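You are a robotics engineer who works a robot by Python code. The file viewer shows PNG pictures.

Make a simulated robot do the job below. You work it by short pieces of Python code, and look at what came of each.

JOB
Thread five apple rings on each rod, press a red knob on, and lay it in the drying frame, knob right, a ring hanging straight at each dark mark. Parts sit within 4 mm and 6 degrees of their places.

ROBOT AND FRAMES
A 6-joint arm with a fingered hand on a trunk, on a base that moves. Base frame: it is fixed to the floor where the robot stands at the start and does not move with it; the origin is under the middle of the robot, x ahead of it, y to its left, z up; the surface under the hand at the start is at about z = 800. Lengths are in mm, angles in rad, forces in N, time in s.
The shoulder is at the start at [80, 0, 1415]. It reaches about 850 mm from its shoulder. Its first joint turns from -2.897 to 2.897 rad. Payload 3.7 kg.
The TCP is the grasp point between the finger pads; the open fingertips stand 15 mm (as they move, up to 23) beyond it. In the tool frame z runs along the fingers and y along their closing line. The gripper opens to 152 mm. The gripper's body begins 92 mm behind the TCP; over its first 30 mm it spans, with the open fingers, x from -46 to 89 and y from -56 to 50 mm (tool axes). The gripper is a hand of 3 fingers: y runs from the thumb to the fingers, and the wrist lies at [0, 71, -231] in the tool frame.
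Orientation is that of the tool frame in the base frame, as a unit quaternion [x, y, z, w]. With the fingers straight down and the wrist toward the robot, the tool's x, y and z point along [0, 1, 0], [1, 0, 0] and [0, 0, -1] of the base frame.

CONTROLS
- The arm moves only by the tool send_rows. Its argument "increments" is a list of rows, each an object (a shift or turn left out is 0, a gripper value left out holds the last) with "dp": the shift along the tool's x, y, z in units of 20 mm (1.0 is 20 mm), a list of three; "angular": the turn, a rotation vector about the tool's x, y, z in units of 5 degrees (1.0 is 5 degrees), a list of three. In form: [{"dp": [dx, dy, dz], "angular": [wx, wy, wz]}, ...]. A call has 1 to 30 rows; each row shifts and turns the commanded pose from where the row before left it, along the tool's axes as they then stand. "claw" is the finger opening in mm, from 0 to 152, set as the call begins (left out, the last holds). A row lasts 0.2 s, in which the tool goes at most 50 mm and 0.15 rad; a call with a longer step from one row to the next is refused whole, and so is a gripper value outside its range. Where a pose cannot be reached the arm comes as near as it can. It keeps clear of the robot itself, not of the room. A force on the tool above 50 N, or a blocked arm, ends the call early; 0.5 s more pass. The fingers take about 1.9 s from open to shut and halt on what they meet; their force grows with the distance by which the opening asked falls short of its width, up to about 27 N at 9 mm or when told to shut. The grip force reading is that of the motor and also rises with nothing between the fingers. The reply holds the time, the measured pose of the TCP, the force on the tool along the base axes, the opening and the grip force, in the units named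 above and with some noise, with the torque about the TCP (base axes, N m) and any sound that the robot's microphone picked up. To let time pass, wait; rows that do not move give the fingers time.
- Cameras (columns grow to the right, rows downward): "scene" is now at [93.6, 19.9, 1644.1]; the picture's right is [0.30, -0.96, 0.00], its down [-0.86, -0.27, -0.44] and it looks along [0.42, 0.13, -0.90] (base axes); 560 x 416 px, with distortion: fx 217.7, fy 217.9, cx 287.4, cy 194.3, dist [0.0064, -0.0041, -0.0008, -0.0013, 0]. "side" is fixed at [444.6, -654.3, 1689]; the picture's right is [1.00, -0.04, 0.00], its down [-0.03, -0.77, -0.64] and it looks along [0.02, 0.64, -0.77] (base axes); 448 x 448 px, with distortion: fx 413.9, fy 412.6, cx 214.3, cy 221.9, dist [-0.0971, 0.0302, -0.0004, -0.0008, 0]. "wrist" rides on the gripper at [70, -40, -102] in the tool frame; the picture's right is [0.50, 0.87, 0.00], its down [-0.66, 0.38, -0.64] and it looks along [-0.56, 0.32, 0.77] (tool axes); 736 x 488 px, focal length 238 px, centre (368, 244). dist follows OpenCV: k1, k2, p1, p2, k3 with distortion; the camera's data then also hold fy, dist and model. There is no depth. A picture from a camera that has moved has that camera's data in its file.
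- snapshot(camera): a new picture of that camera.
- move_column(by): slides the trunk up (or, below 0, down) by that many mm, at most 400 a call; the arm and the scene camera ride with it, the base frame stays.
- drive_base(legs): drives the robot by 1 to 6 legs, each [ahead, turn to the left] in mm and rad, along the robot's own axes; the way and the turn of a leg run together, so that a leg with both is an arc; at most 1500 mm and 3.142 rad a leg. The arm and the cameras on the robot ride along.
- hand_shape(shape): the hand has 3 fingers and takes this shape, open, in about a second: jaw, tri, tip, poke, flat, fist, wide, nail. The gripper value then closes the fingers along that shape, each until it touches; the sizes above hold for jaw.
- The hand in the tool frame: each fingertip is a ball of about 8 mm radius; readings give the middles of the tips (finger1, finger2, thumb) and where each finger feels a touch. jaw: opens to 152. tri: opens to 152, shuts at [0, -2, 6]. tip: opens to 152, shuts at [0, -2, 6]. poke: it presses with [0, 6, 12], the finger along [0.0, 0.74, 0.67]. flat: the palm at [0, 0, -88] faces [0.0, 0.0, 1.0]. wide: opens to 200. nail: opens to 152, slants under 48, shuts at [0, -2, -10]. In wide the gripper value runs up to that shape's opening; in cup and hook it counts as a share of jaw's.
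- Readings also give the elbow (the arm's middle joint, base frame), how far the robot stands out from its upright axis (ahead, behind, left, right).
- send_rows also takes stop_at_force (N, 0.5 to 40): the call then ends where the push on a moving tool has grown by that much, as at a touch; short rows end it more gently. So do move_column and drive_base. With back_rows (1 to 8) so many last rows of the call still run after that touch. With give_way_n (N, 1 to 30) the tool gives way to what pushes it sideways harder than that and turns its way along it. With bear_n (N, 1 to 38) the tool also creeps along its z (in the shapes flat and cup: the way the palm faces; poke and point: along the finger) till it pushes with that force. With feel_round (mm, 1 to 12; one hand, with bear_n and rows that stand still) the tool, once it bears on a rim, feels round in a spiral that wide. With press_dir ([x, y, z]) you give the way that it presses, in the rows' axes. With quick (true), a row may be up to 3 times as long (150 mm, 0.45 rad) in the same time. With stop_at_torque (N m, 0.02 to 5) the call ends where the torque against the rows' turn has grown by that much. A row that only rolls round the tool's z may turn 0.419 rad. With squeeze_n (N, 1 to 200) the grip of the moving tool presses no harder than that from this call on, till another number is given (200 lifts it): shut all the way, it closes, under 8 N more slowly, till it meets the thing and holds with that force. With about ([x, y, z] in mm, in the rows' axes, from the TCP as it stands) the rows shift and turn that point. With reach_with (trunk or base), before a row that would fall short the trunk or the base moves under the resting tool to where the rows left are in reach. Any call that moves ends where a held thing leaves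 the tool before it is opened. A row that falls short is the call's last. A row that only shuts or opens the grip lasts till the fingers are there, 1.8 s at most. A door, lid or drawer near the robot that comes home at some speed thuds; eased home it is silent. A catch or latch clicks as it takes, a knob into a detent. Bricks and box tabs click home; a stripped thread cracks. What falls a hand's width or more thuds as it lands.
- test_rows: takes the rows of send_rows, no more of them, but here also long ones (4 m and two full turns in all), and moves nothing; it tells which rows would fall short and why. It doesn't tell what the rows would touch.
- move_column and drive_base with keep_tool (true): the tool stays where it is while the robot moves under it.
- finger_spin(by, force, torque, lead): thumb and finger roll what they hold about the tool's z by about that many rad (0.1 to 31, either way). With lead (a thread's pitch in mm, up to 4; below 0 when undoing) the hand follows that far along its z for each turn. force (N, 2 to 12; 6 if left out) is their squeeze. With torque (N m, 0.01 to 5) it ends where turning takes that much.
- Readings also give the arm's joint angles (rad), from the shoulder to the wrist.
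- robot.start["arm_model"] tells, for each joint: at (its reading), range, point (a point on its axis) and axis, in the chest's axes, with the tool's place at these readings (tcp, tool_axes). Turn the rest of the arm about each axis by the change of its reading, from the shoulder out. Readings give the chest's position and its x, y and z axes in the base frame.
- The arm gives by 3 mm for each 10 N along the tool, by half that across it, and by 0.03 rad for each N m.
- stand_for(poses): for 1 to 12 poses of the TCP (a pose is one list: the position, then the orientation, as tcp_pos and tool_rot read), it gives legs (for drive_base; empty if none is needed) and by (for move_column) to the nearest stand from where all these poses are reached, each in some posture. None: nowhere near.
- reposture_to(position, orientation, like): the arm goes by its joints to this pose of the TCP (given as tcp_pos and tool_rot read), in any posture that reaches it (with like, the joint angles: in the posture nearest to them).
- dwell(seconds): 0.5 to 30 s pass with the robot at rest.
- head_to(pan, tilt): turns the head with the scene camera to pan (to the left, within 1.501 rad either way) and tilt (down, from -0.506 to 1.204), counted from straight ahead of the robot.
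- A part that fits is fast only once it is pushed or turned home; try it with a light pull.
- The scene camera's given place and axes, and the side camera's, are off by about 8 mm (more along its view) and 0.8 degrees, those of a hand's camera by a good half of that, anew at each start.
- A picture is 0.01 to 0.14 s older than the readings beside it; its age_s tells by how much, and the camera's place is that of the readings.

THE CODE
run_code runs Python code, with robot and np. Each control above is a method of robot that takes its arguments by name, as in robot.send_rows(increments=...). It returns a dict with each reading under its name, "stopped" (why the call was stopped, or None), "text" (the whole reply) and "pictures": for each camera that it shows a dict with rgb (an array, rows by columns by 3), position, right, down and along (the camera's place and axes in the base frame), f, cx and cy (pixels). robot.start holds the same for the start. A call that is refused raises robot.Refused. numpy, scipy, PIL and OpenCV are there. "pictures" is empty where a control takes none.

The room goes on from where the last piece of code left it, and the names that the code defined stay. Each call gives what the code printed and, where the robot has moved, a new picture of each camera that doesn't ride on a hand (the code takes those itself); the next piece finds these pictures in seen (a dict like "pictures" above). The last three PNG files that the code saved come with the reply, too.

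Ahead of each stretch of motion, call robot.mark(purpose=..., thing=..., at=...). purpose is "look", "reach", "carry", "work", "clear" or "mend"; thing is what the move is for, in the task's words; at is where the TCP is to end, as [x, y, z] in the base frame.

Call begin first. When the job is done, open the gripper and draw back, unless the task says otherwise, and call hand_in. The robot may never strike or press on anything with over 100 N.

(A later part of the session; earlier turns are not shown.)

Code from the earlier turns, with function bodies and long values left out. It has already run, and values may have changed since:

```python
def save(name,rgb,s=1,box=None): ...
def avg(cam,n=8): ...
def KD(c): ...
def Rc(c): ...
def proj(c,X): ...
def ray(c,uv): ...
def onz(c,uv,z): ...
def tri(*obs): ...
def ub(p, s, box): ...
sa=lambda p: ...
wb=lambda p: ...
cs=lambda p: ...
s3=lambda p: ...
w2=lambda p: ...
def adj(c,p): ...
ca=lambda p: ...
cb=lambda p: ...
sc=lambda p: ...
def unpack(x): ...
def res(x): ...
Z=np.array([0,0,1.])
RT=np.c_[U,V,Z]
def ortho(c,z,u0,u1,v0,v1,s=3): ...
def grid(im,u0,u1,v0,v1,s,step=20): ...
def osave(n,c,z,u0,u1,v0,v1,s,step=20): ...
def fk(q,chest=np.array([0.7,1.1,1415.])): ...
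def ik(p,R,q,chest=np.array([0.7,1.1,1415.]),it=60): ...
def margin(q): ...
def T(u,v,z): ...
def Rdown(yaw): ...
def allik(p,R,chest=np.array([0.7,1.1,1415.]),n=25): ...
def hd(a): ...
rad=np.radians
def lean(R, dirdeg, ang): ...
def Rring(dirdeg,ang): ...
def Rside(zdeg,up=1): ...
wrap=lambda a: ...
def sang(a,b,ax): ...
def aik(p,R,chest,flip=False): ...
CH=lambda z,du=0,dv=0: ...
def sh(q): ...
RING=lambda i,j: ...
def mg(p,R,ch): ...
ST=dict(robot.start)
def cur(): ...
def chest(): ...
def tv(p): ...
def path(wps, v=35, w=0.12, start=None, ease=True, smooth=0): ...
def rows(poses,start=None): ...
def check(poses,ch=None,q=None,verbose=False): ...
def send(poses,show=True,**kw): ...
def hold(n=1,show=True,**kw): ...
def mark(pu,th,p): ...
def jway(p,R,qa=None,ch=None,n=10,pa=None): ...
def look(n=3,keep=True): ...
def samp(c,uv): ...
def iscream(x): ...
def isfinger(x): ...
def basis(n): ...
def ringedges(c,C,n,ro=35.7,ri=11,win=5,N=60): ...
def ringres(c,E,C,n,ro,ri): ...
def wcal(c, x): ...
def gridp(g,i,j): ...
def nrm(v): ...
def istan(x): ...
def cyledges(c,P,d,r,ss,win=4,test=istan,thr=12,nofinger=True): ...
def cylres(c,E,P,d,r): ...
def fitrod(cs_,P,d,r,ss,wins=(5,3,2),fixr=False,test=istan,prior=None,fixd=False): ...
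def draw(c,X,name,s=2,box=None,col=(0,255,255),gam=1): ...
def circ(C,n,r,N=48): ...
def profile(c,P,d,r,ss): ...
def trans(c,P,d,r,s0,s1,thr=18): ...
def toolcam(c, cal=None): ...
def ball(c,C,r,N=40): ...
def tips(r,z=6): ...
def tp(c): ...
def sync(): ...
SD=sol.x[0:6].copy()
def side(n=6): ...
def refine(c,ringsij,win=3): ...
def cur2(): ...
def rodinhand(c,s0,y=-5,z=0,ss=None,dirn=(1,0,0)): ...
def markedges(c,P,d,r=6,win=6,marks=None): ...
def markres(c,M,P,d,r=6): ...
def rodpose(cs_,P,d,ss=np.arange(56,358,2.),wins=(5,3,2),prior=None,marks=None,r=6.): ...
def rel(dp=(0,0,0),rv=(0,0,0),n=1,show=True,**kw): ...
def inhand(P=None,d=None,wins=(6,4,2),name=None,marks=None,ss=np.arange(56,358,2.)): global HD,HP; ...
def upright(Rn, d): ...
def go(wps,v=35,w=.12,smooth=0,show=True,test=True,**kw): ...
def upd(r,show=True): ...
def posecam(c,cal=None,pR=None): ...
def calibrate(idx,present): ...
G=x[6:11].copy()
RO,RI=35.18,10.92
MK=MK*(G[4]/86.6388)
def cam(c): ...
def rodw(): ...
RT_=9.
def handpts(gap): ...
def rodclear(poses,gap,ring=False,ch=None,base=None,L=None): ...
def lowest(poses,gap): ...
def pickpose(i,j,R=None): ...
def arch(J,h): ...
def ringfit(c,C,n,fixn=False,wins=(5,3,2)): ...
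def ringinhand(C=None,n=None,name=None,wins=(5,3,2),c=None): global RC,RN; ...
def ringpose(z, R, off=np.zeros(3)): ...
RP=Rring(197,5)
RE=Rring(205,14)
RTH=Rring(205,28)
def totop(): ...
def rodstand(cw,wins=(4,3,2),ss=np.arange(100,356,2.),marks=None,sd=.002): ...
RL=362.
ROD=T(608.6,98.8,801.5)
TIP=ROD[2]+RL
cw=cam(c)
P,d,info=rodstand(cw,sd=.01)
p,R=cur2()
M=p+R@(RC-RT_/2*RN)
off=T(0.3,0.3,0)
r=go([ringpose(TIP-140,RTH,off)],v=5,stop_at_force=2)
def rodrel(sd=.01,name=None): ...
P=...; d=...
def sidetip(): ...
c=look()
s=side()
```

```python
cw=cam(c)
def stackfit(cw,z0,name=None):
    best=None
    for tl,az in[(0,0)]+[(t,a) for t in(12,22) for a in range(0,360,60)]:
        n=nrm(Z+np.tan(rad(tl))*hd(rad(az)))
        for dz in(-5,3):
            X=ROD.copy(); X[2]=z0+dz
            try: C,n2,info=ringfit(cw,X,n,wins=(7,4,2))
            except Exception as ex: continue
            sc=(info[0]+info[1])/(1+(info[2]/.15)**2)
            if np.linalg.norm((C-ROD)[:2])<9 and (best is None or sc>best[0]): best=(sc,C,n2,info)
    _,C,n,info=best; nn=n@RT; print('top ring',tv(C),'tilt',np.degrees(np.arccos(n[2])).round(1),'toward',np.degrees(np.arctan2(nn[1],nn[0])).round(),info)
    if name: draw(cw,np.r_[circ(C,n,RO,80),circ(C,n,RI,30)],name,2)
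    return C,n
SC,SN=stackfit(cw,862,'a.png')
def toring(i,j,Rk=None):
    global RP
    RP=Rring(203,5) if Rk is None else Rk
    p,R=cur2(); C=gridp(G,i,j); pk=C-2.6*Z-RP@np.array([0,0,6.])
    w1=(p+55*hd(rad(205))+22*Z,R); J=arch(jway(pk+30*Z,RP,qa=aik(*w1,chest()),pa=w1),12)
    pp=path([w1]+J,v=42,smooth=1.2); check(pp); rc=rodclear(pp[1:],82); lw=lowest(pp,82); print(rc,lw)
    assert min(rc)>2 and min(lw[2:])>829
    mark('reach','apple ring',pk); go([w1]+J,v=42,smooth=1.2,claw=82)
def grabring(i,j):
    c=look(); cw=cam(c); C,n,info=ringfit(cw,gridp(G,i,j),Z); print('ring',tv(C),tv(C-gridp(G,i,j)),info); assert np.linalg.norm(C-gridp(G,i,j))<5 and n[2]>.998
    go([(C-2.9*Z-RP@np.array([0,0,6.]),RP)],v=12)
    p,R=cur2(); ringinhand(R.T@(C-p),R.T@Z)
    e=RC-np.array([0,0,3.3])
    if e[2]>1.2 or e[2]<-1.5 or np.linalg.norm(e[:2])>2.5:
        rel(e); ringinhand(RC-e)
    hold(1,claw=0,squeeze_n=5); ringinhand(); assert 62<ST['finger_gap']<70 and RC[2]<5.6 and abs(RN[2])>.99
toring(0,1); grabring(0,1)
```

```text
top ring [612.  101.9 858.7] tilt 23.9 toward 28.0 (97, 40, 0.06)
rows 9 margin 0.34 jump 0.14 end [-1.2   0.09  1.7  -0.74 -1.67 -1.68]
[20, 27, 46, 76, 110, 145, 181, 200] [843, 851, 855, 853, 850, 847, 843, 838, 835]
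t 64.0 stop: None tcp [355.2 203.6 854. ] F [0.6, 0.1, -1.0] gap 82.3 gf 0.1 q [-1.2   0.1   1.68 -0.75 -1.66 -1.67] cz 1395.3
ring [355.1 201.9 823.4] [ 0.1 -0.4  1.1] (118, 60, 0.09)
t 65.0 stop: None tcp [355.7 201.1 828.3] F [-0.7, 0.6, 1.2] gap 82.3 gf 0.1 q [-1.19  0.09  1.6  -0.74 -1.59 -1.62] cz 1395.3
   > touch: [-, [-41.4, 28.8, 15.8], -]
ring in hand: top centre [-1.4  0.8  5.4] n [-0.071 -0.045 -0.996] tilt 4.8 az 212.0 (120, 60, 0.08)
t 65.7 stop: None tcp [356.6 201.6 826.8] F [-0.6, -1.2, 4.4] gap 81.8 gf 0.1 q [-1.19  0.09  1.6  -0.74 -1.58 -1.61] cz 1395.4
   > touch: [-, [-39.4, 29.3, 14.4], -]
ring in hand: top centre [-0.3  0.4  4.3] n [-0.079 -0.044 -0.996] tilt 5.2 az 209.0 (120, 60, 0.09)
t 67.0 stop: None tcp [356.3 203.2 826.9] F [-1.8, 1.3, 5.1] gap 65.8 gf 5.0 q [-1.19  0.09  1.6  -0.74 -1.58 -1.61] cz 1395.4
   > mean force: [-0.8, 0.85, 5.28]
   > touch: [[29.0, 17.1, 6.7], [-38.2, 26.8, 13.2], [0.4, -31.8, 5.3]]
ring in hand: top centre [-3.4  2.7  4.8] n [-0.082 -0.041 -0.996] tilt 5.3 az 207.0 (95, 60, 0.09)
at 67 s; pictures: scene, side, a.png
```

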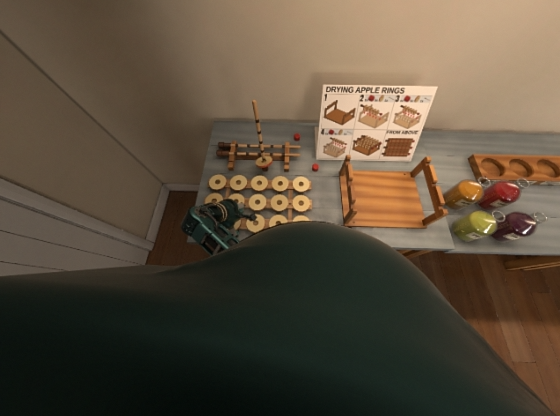

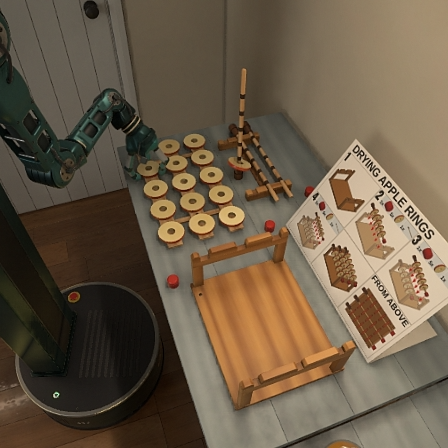

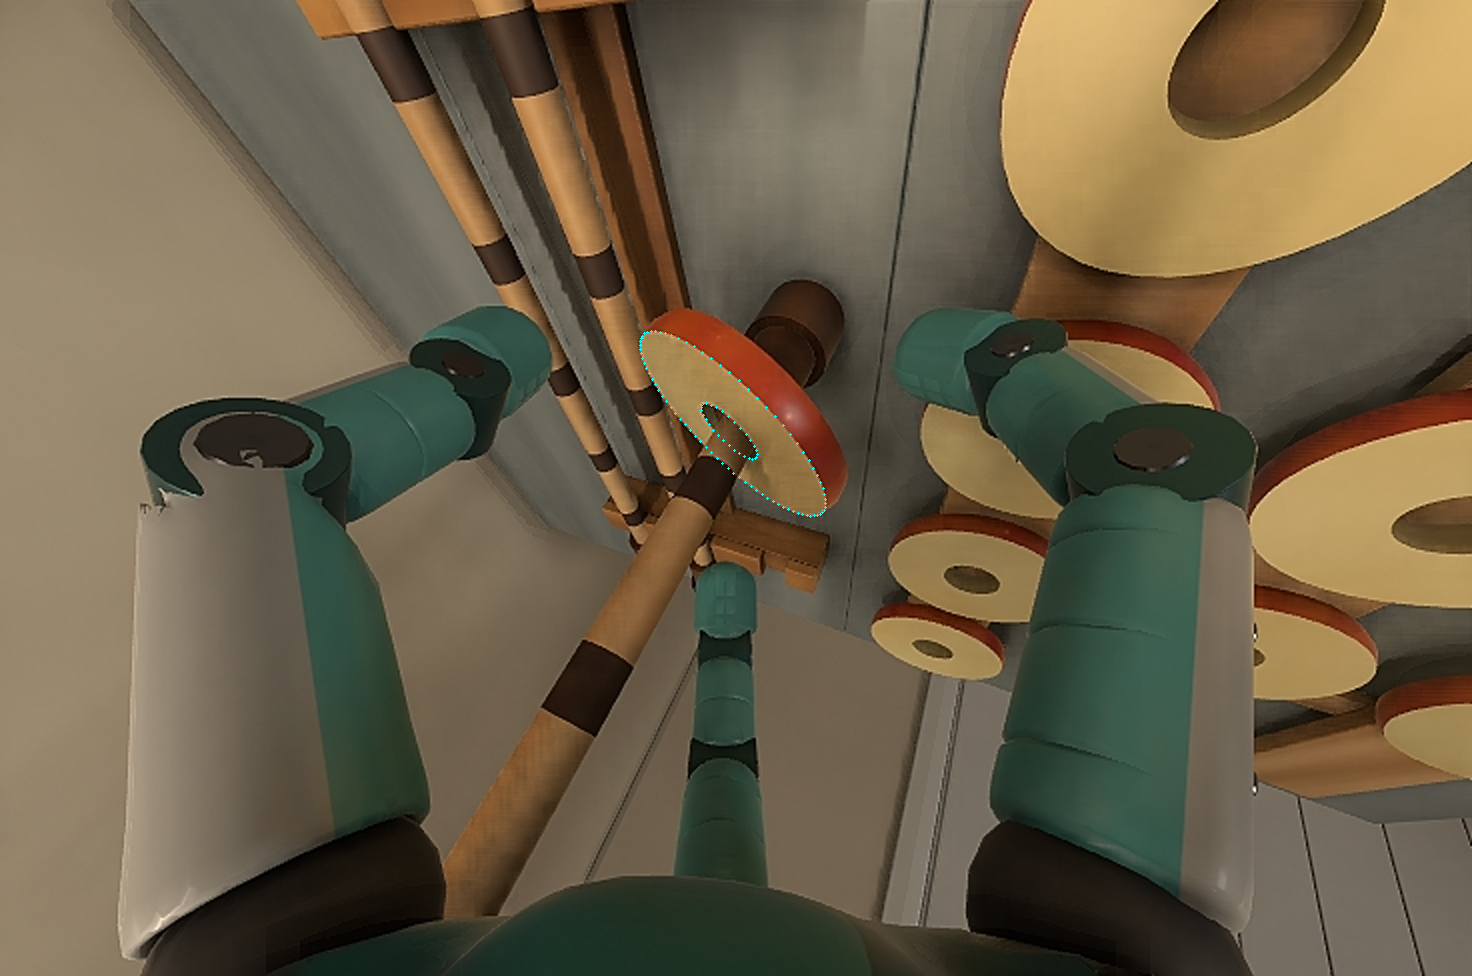

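```python
mark('carry','apple ring',ringpose(895,RTH)[0])
p,R=cur2(); go([(p+8*Z,R),(p+30*Z,R)],v=12); print(ST['fingertips']); ringinhand(np.array([-1,1,5.]),name='a.png');
```

```text
t 68.1 stop: None tcp [354.8 202.4 856. ] F [-0.3, -0.2, -0.2] gap 65.0 gf 5.4 q [-1.19  0.09  1.71 -0.74 -1.66 -1.7 ] cz 1393.4
   > touch: [[29.1, 16.7, 6.5], [-33.4, 19.6, 6.3], [0.0, -31.5, 6.8]]
[[34.0, 19.5, 6.2], [-38.9, 22.8, 5.7], [-0.2, -38.4, 6.6]]
ring in hand: top centre [-3.7  2.8  4.5] n [-0.085 -0.028 -0.996] tilt 5.1 az 198.0 (84, 60, 0.09)
at 68 s; pictures: scene, side, a.png
```

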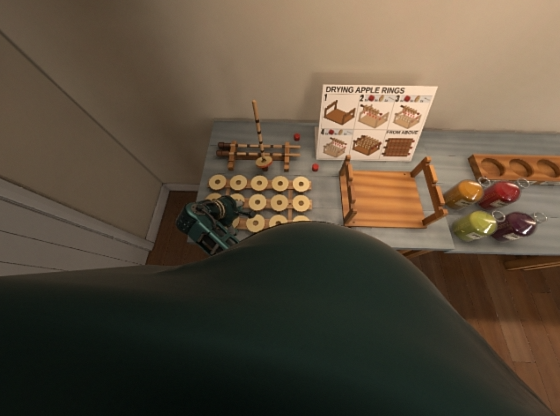

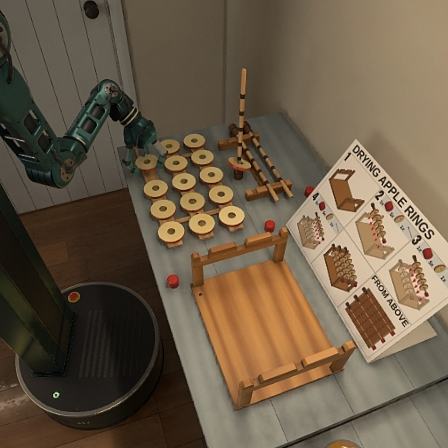

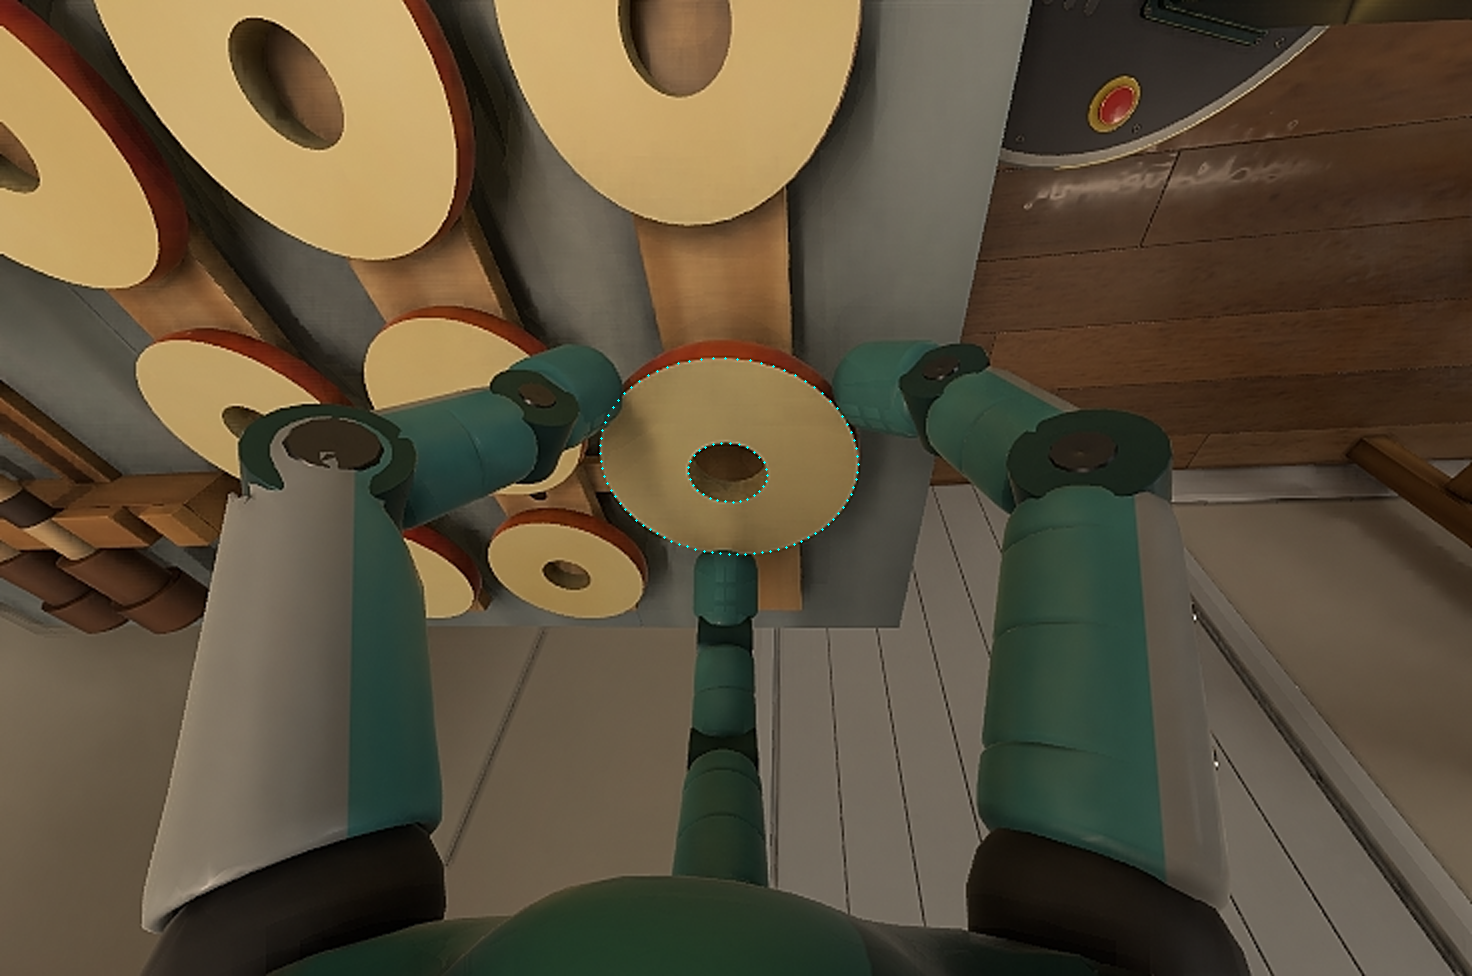

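```python
def releasez(SC,SN,m=3):
    pts=np.r_[circ(RC-RT_*RN,RN,RO,36),circ(RC-RT_*RN,RN,22,18)]; tp_=np.array(ST['fingertips'])+[0,0,1]
    for z in np.arange(SC[2]+80,SC[2],-1.):
        p,R=ringpose(z,RTH); ok=True
        for X,r in((p+pts@R.T,0),(p+tp_@R.T,10)):
            h=(X-SC)@SN; ra=np.linalg.norm(X-SC-np.outer(h,SN),axis=1); dist=np.hypot(np.clip(h,0,None),np.clip(ra-RO,0,None))
            ok&=(dist-r).min()>m
        if not ok: return z+1
def carrytop(lift=False):
    p,R=cur2(); top=ringpose(TIP+18,RE); W=[]
    if lift: W=[(p+25*Z,R)]; p=W[0][0]
    dirn=nrm((p-ROD)*[1,1,0]); via=ringpose(TIP+30,Rring(205,22),65*dirn)
    W+=jway(*via,n=6,qa=aik(p,R,chest()),pa=(p,R))+[top]
    pp=path(W,v=42,smooth=1.2); check(pp); rc=rodclear(pp,68,True); print(rc); assert min(rc)>5
    r=go(W,v=42,smooth=1.2); assert not r['stopped']
    c=ringinhand(); assert RC[2]<7.2 and abs(RN[2])>.985
    P,d,info=rodstand(cam(c)); tipw=P+RL*d; print('tip',tv(tipw),info); assert np.linalg.norm((tipw-ROD)[:2])<3.5
    return (tipw-ROD)*[1,1,0]
def thread(off,zr):
    st=cur2()
    a=path([ringpose(TIP+8,RE,off),ringpose(TIP-14,RE,off)],v=9,start=st,ease=False)
    b=path([ringpose(TIP-50,Rring(205,21),off*.5),ringpose(TIP-88,RTH),ringpose(TIP-125,RTH)],v=18,w=.07,start=a[-1],ease=False)
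    c_=path([ringpose(zr+12,RTH)],v=26,start=b[-1],ease=False); d_=path([ringpose(zr,RTH)],v=8,start=c_[-1],ease=False)
    rw=rows(a+b+c_+d_,st); assert len(rw)<=30; t=robot.test_rows(increments=rw)['text']; assert 'fall short' not in t,t
    r=upd(robot.send_rows(increments=rw)); ringinhand(); p,R=cur2(); print('ring at',tv(p+R@(RC-RT_/2*RN)),'side tip',sidetip()); return r
zr=releasez(SC,SN); print('release at',zr)
off=carrytop(); r=thread(off,zr)
c=look(); save('a.png',c['rgb'],2)
```

```text
release at 899.7482023270036
rows 13 margin 0.07 jump 0.15 end [-0.59  0.86  1.76 -0.53 -1.87 -2.51]
[192, 171, 150, 129, 109, 88, 67, 47, 33, 21, 15, 16, 16]
t 71.2 stop: None tcp [ 610.4   91.2 1188.4] F [-0.4, 1.3, 0.3] gap 65.1 gf 4.8 q [-0.59  0.86  1.74 -0.53 -1.86 -2.5 ] cz 1393.4
   > touch: [[28.2, 16.7, 5.9], [-33.6, 20.2, 7.4], [0.5, -32.6, 6.2]]
ring in hand: top centre [-3.9  2.9  4.7] n [-0.085 -0.027 -0.996] tilt 5.1 az 197.0 (98, 60, 0.08)
tip [ 609.    99.4 1163.4] ([161], [10], 0.14)
t 75.1 stop: None tcp [606.4  92.3 908.5] F [0.2, -0.7, -0.4] gap 65.1 gf 5.6 q [-0.58  0.29  1.48 -0.61 -0.93 -1.93] cz 1393.4
   > touch: [[28.9, 16.9, 5.8], [-34.0, 19.6, 6.6], [0.0, -32.3, 6.5]]
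ring in hand: top centre [-3.8  2.8  4.7] n [-0.087 -0.024 -0.996] tilt 5.2 az 195.0 (90, 48, 0.09)
ring at [608.9  97.8 901.6] side tip [243.5  68.6]
at 75 s; pictures: scene, side, a.png
```

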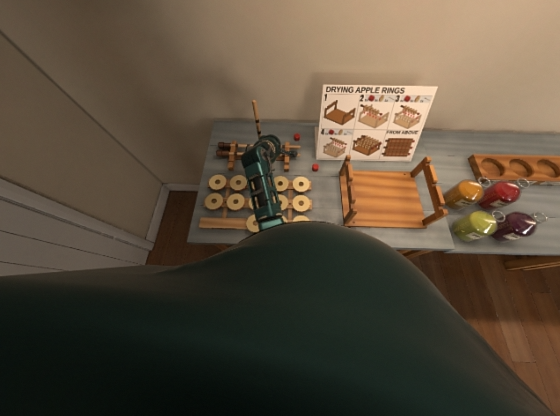

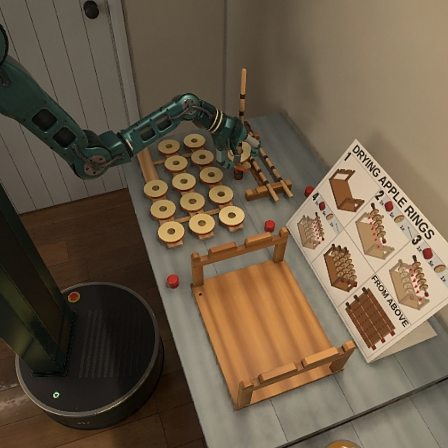

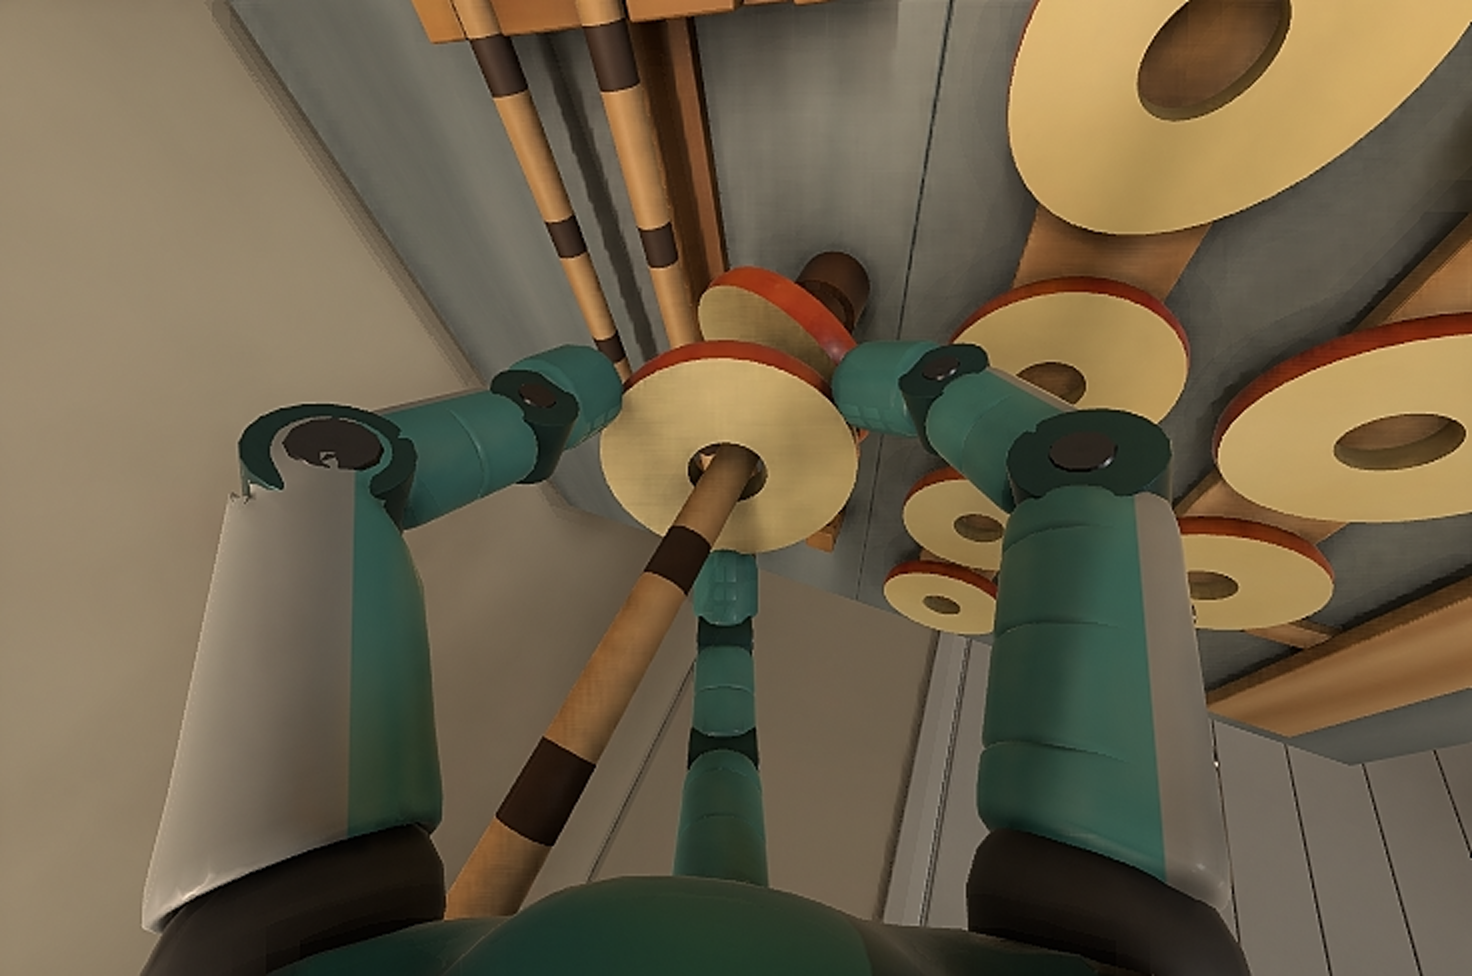

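```python
p,R=cur2(); rel(R.T@(-4.5*Z)); print(sidetip())
def letgo(z0):
    global SC,SN
    mark('clear','apple ring',cur()[0]); hold(1,claw=96); print('side tip',sidetip())
    c=look(); SC,SN=stackfit(cam(c),z0,'a.png')
letgo(868)
s=side(); draw(s,None,'b.png',9,(170,50,300,200),gam=.7)
```

```text
t 75.6 stop: None tcp [605.1  91.5 903.1] F [0.1, 0.0, -0.5] gap 65.1 gf 5.1 q [-0.58  0.28  1.47 -0.62 -0.92 -1.92] cz 1393.4
   > touch: [[29.3, 16.7, 5.9], [-33.2, 20.0, 7.4], [0.1, -31.7, 6.1]]
[243.5  68.5]
t 77.0 stop: None tcp [605.1  91.5 903.3] F [-0.6, 0.5, 1.0] gap 96.2 gf 0.0 q [-0.58  0.28  1.47 -0.62 -0.92 -1.92] cz 1393.4
   > mean force: [-0.08, 0.22, -0.23]
side tip [243.6  68.4]
top ring [613.1 100.7 868.2] tilt 23.1 toward 24.0 (99, 42, 0.08)
at 77 s; pictures: scene, side, a.png, b.png
```

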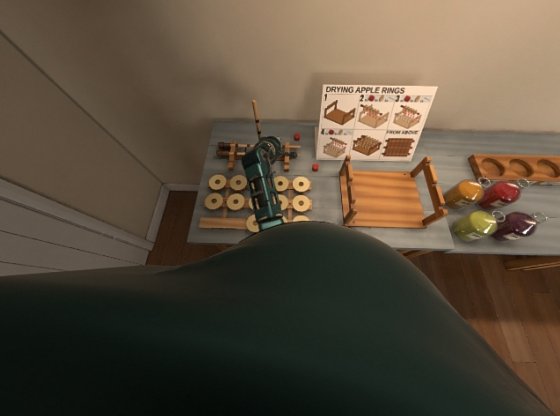

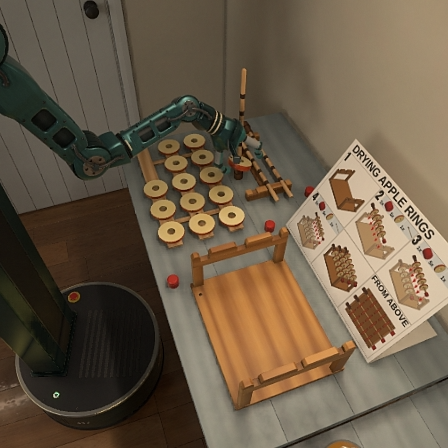

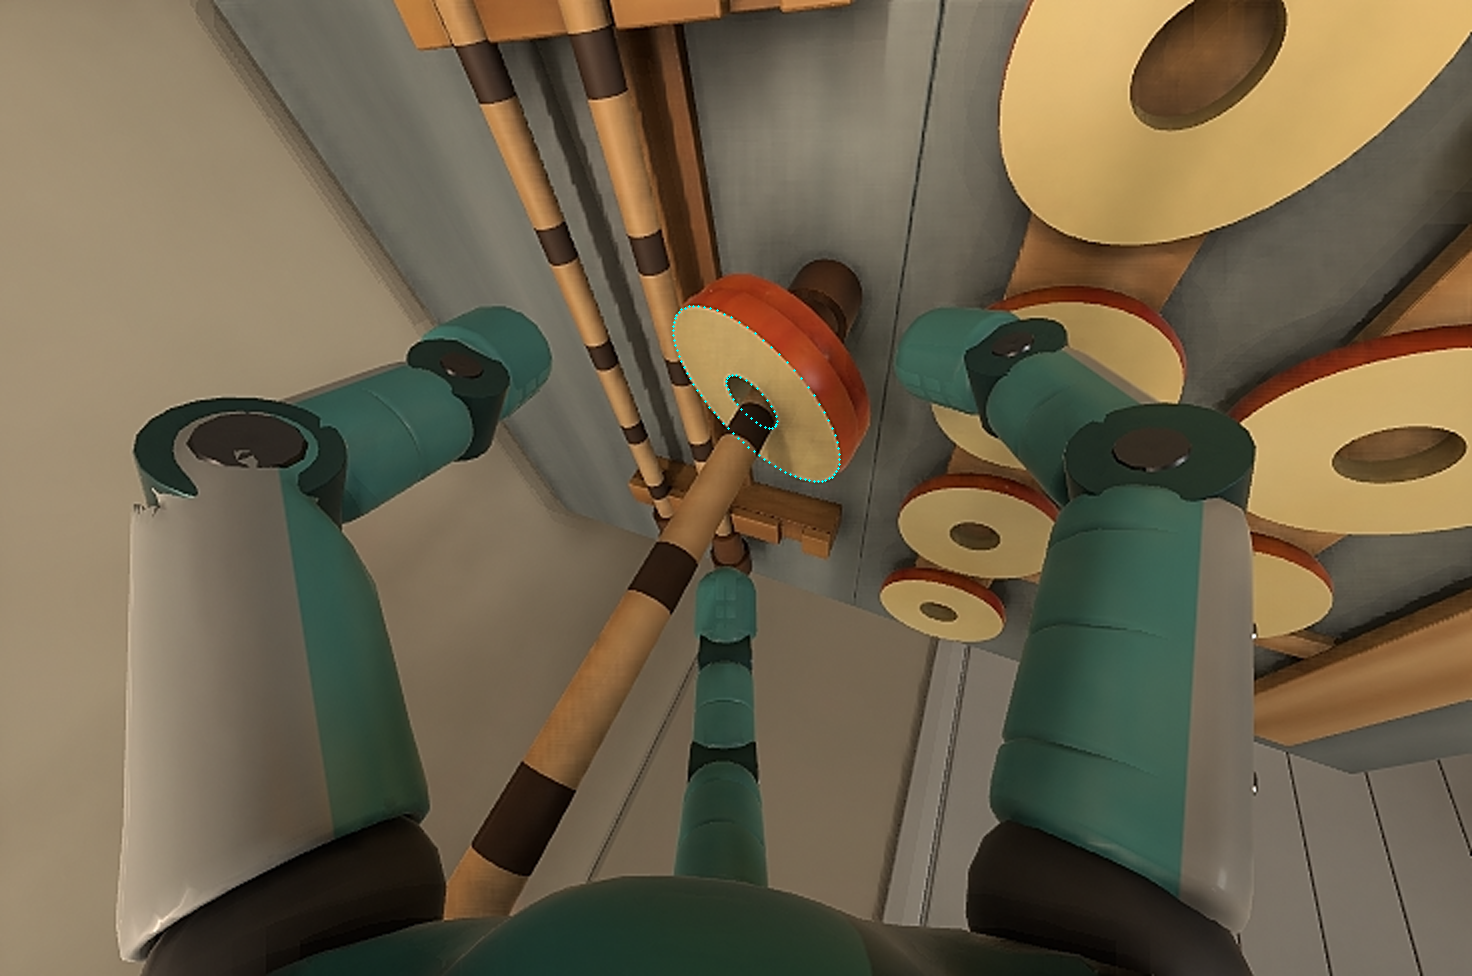

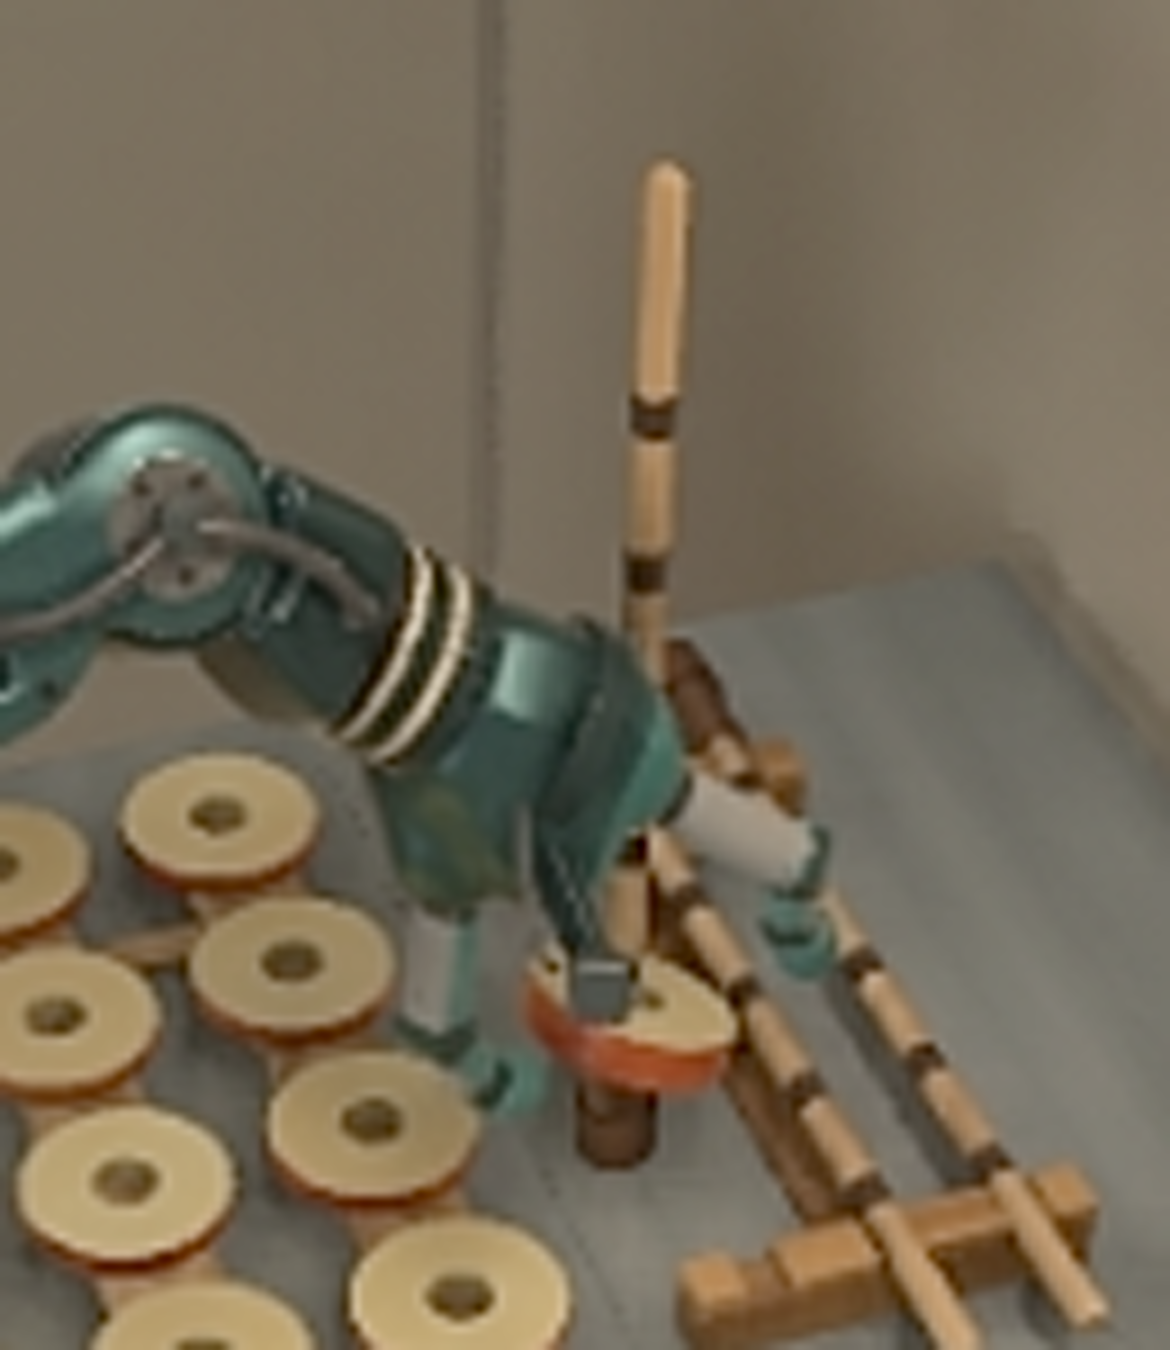

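```python
def grabring(i,j):
    c=look(); cw=cam(c); C,n,info=ringfit(cw,gridp(G,i,j),Z); print('ring',tv(C),tv(C-gridp(G,i,j)),info); assert np.linalg.norm(C-gridp(G,i,j))<5 and n[2]>.998
    go([(C-2.6*Z-RP@np.array([0,0,6.]),RP)],v=12)
    p,R=cur2(); ringinhand(R.T@(C-p),R.T@Z)
    e=RC-np.array([0,0,4.9])
    if e[2]>1.3 or e[2]<-1.8 or np.linalg.norm(e[:2])>3.5:
        rel(e); ringinhand(RC-e)
    hold(1,claw=0,squeeze_n=5); ringinhand(); assert 62<ST['finger_gap']<70 and RC[2]<6.2 and abs(RN[2])>.99
def cycle(i,j,first=False):
    global SC,SN
    if not first: toring(i,j)
    grabring(i,j)
    zr=ROD[2]+52+9 if SC is None else releasez(SC,SN)-3
    mark('carry','apple ring',ringpose(zr,RTH)[0])
    off=carrytop(lift=True); t0=sidetip0; r=thread(off,zr); assert not r['stopped'] and np.abs(sidetip()-t0).max()<2.5 and RC[2]<7.5
    letgo(ROD[2]+57 if SC is None else SC[2]+9.5)
sidetip0=sidetip()
cycle(0,2)
```

```text
rows 8 margin 0.45 jump 0.14 end [-1.   -0.09  1.92 -0.7  -1.56 -1.85]
[32, 46, 71, 103, 138, 173, 191] [872, 879, 878, 870, 861, 851, 840, 835]
t 79.1 stop: None tcp [356.6 115.9 855. ] F [0.2, -0.1, 0.3] gap 81.4 gf 0.1 q [-0.99 -0.09  1.9  -0.7  -1.55 -1.85] cz 1393.4
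ring [355.8 116.  822.8] [0.7 0.2 0.5] (120, 60, 0.08)
t 80.1 stop: None tcp [355.6 115.9 827.1] F [0.7, 0.0, 3.0] gap 81.2 gf 0.2 q [-0.99 -0.09  1.81 -0.7  -1.47 -1.78] cz 1393.5
   > touch: [-, [-41.4, 28.9, 16.0], -]
ring in hand: top centre [-0.9 -0.7  5. ] n [-0.077 -0.038 -0.996] tilt 4.9 az 206.0 (120, 60, 0.09)
t 81.4 stop: None tcp [356.2 115.7 826.5] F [-0.5, 2.1, 2.8] gap 65.4 gf 5.0 q [-0.98 -0.09  1.81 -0.7  -1.47 -1.78] cz 1393.4
   > mean force: [-0.6, 0.86, 3.32]
   > touch: [[28.5, 17.5, 6.9], [-36.1, 25.1, 13.3], [0.1, -32.4, 6.1]]
ring in hand: top centre [-3.3  2.4  4.9] n [-0.084 -0.036 -0.996] tilt 5.3 az 203.0 (104, 60, 0.09)
rows 13 margin 0.06 jump 0.17 end [-0.6   0.86  1.76 -0.54 -1.87 -2.51]
[190, 168, 143, 119, 97, 77, 59, 45, 34, 26, 20, 18, 17]
t 84.6 stop: None tcp [ 605.5   97.8 1187.5] F [-0.1, 0.3, -0.5] gap 63.7 gf 5.0 q [-0.61  0.86  1.74 -0.55 -1.86 -2.51] cz 1393.4
   > touch: [[28.2, 16.3, 7.0], [-34.5, 20.1, 6.5], [0.2, -32.2, 5.6]]
ring in hand: top centre [-3.7  2.6  5.1] n [-0.088 -0.035 -0.995] tilt 5.4 az 202.0 (99, 60, 0.08)
tip [ 608.2   97.1 1163.4] ([165], [10], 0.14)
t 88.7 stop: None tcp [608.5  94.7 912.7] F [-0.2, 0.6, 0.3] gap 64.0 gf 5.1 q [-0.58  0.29  1.49 -0.61 -0.94 -1.93] cz 1393.4
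   > touch: [[28.5, 17.1, 7.5], [-34.1, 20.9, 6.9], [-0.1, -31.6, 6.3]]
ring in hand: top centre [-3.6  2.7  5.1] n [-0.079 -0.015 -0.997] tilt 4.6 az 191.0 (91, 49, 0.1)
ring at [611.1 101.  904.2] side tip [243.7  68.3]
t 90.1 stop: None tcp [608.3  94.8 913. ] F [0.3, 0.3, 0.4] gap 96.1 gf 0.0 q [-0.58  0.29  1.49 -0.61 -0.94 -1.93] cz 1393.4
   > mean force: [-0.11, -0.1, -0.24]
side tip [243.6  68.3]
top ring [613.1  97.2 867.4] tilt 20.5 toward -22.0 (110, 45, 0.07)
at 90 s; pictures: scene, side, a.png
```

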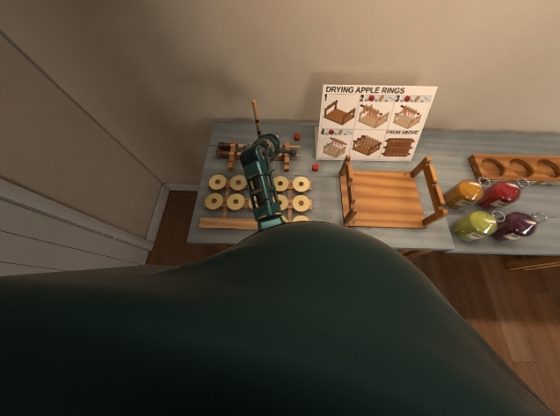

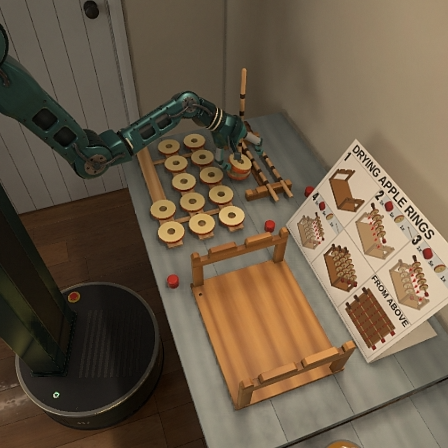

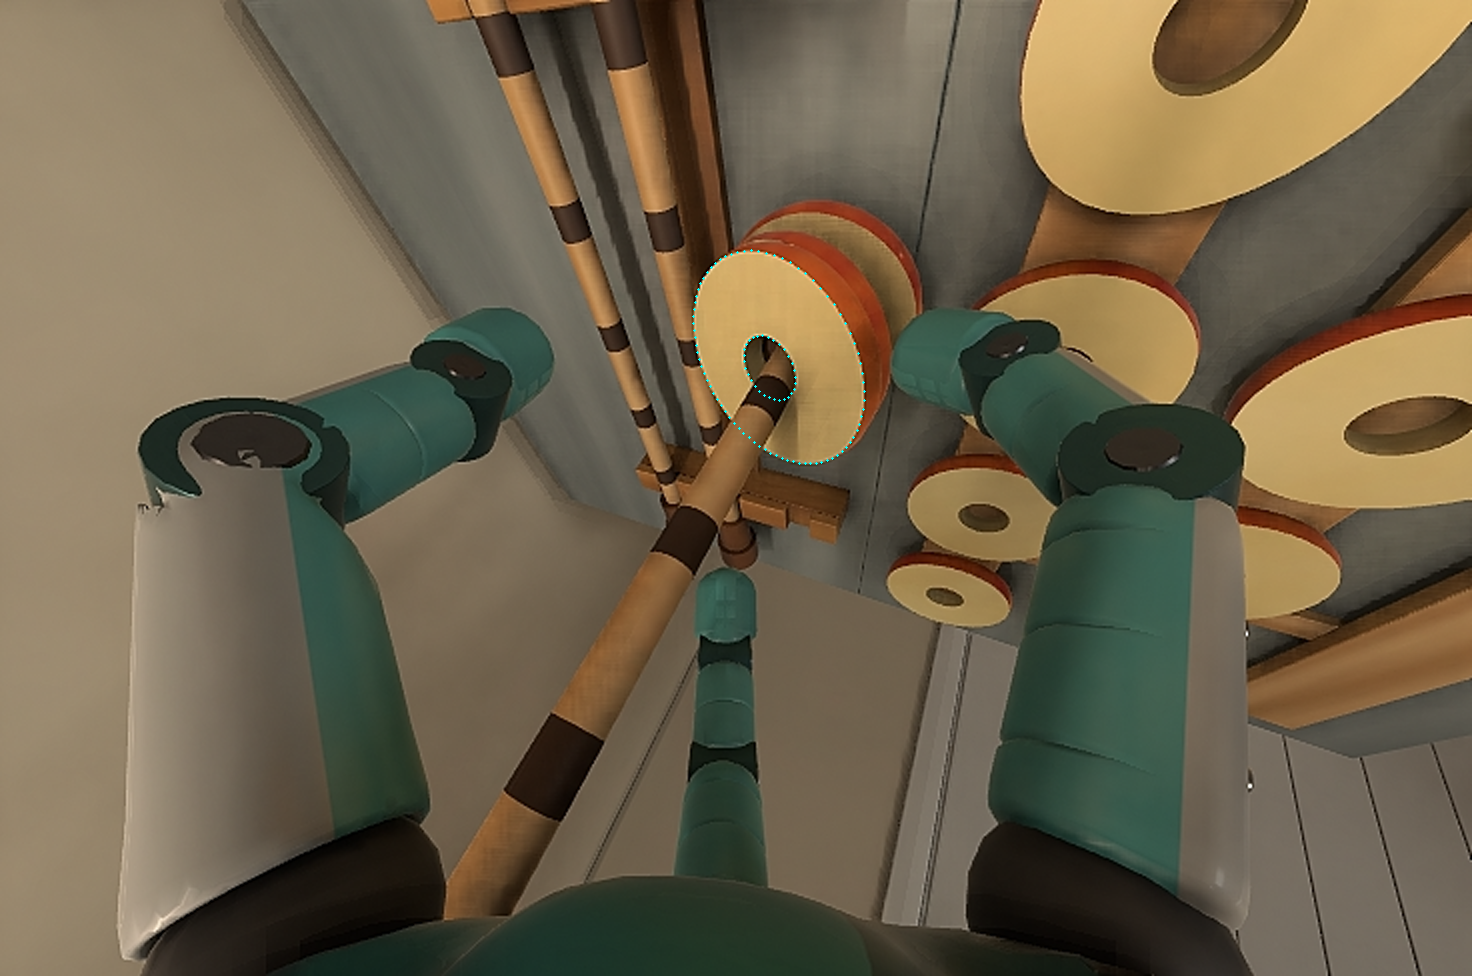

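```python
cycle(0,3)
```

```text
rows 8 margin 0.52 jump 0.15 end [-0.69 -0.23  2.04 -0.61 -1.37 -2.08]
[37, 61, 92, 127, 163, 198, 216] [881, 887, 883, 873, 862, 851, 840, 835]
t 92.2 stop: None tcp [355.   30.5 855.7] F [0.6, 0.0, 0.3] gap 81.9 gf 0.1 q [-0.69 -0.23  2.04 -0.6  -1.37 -2.07] cz 1393.4
ring [356.6  29.9 822.4] [1.4 0.5 0.1] (120, 60, 0.09)
t 93.2 stop: None tcp [359.   28.9 827.9] F [1.0, 0.3, 4.7] gap 81.8 gf 0.0 q [-0.68 -0.22  1.92 -0.62 -1.27 -2.02] cz 1395.4
   > touch: [-, [-40.7, 28.5, 15.8], -]
ring in hand: top centre [0.4 2.2 5.1] n [-0.074 -0.045 -0.996] tilt 5.0 az 211.0 (120, 60, 0.1)
t 94.5 stop: None tcp [358.   28.7 826.3] F [0.8, 2.7, 3.8] gap 65.6 gf 5.4 q [-0.68 -0.22  1.92 -0.61 -1.28 -2.02] cz 1395.3
   > mean force: [0.22, 0.98, 4.68]
   > touch: [[27.8, 15.5, 6.0], [-38.6, 26.5, 12.2], [0.0, -30.9, 5.1]]
ring in hand: top centre [-5.   3.5  4.8] n [-0.083 -0.038 -0.996] tilt 5.2 az 205.0 (101, 60, 0.08)
rows 13 margin 0.07 jump 0.18 end [-0.59  0.85  1.75 -0.53 -1.86 -2.5 ]
[211, 185, 157, 129, 104, 83, 64, 49, 37, 28, 21, 17, 16]
t 97.6 stop: None tcp [ 607.3   94.8 1189.4] F [0.2, -0.3, -0.9] gap 63.6 gf 5.4 q [-0.6   0.85  1.75 -0.54 -1.86 -2.5 ] cz 1394.1
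   > touch: [[28.0, 16.0, 6.7], [-35.0, 19.8, 7.2], [0.1, -31.0, 5.8]]
ring in hand: top centre [-5.   3.3  4.9] n [-0.086 -0.036 -0.996] tilt 5.3 az 203.0 (97, 60, 0.1)
tip [ 608.    98.6 1163.4] ([162], [10], 0.12)
t 101.7 stop: None tcp [606.1  89.1 904.9] F [0.0, 1.1, -0.3] gap 63.7 gf 5.0 q [-0.57  0.28  1.48 -0.6  -0.92 -1.93] cz 1394.1
   > touch: [[27.9, 15.5, 7.0], [-34.7, 20.8, 8.1], [0.1, -30.5, 6.0]]
ring in hand: top centre [-4.7  3.1  5.2] n [-0.084 -0.027 -0.996] tilt 5.1 az 198.0 (90, 49, 0.1)
ring at [608.7  96.8 896.8] side tip [243.6  68.5]
t 103.1 stop: None tcp [605.   88.4 905.2] F [0.0, 0.4, 0.0] gap 98.2 gf 0.1 q [-0.57  0.28  1.48 -0.6  -0.92 -1.93] cz 1394.1
   > mean force: [0.28, -0.05, -0.2]
side tip [243.6  68.4]
top ring [613.   99.5 876.6] tilt 20.2 toward -22.0 (104, 44, 0.08)
at 103 s; pictures: scene, side, a.png
```

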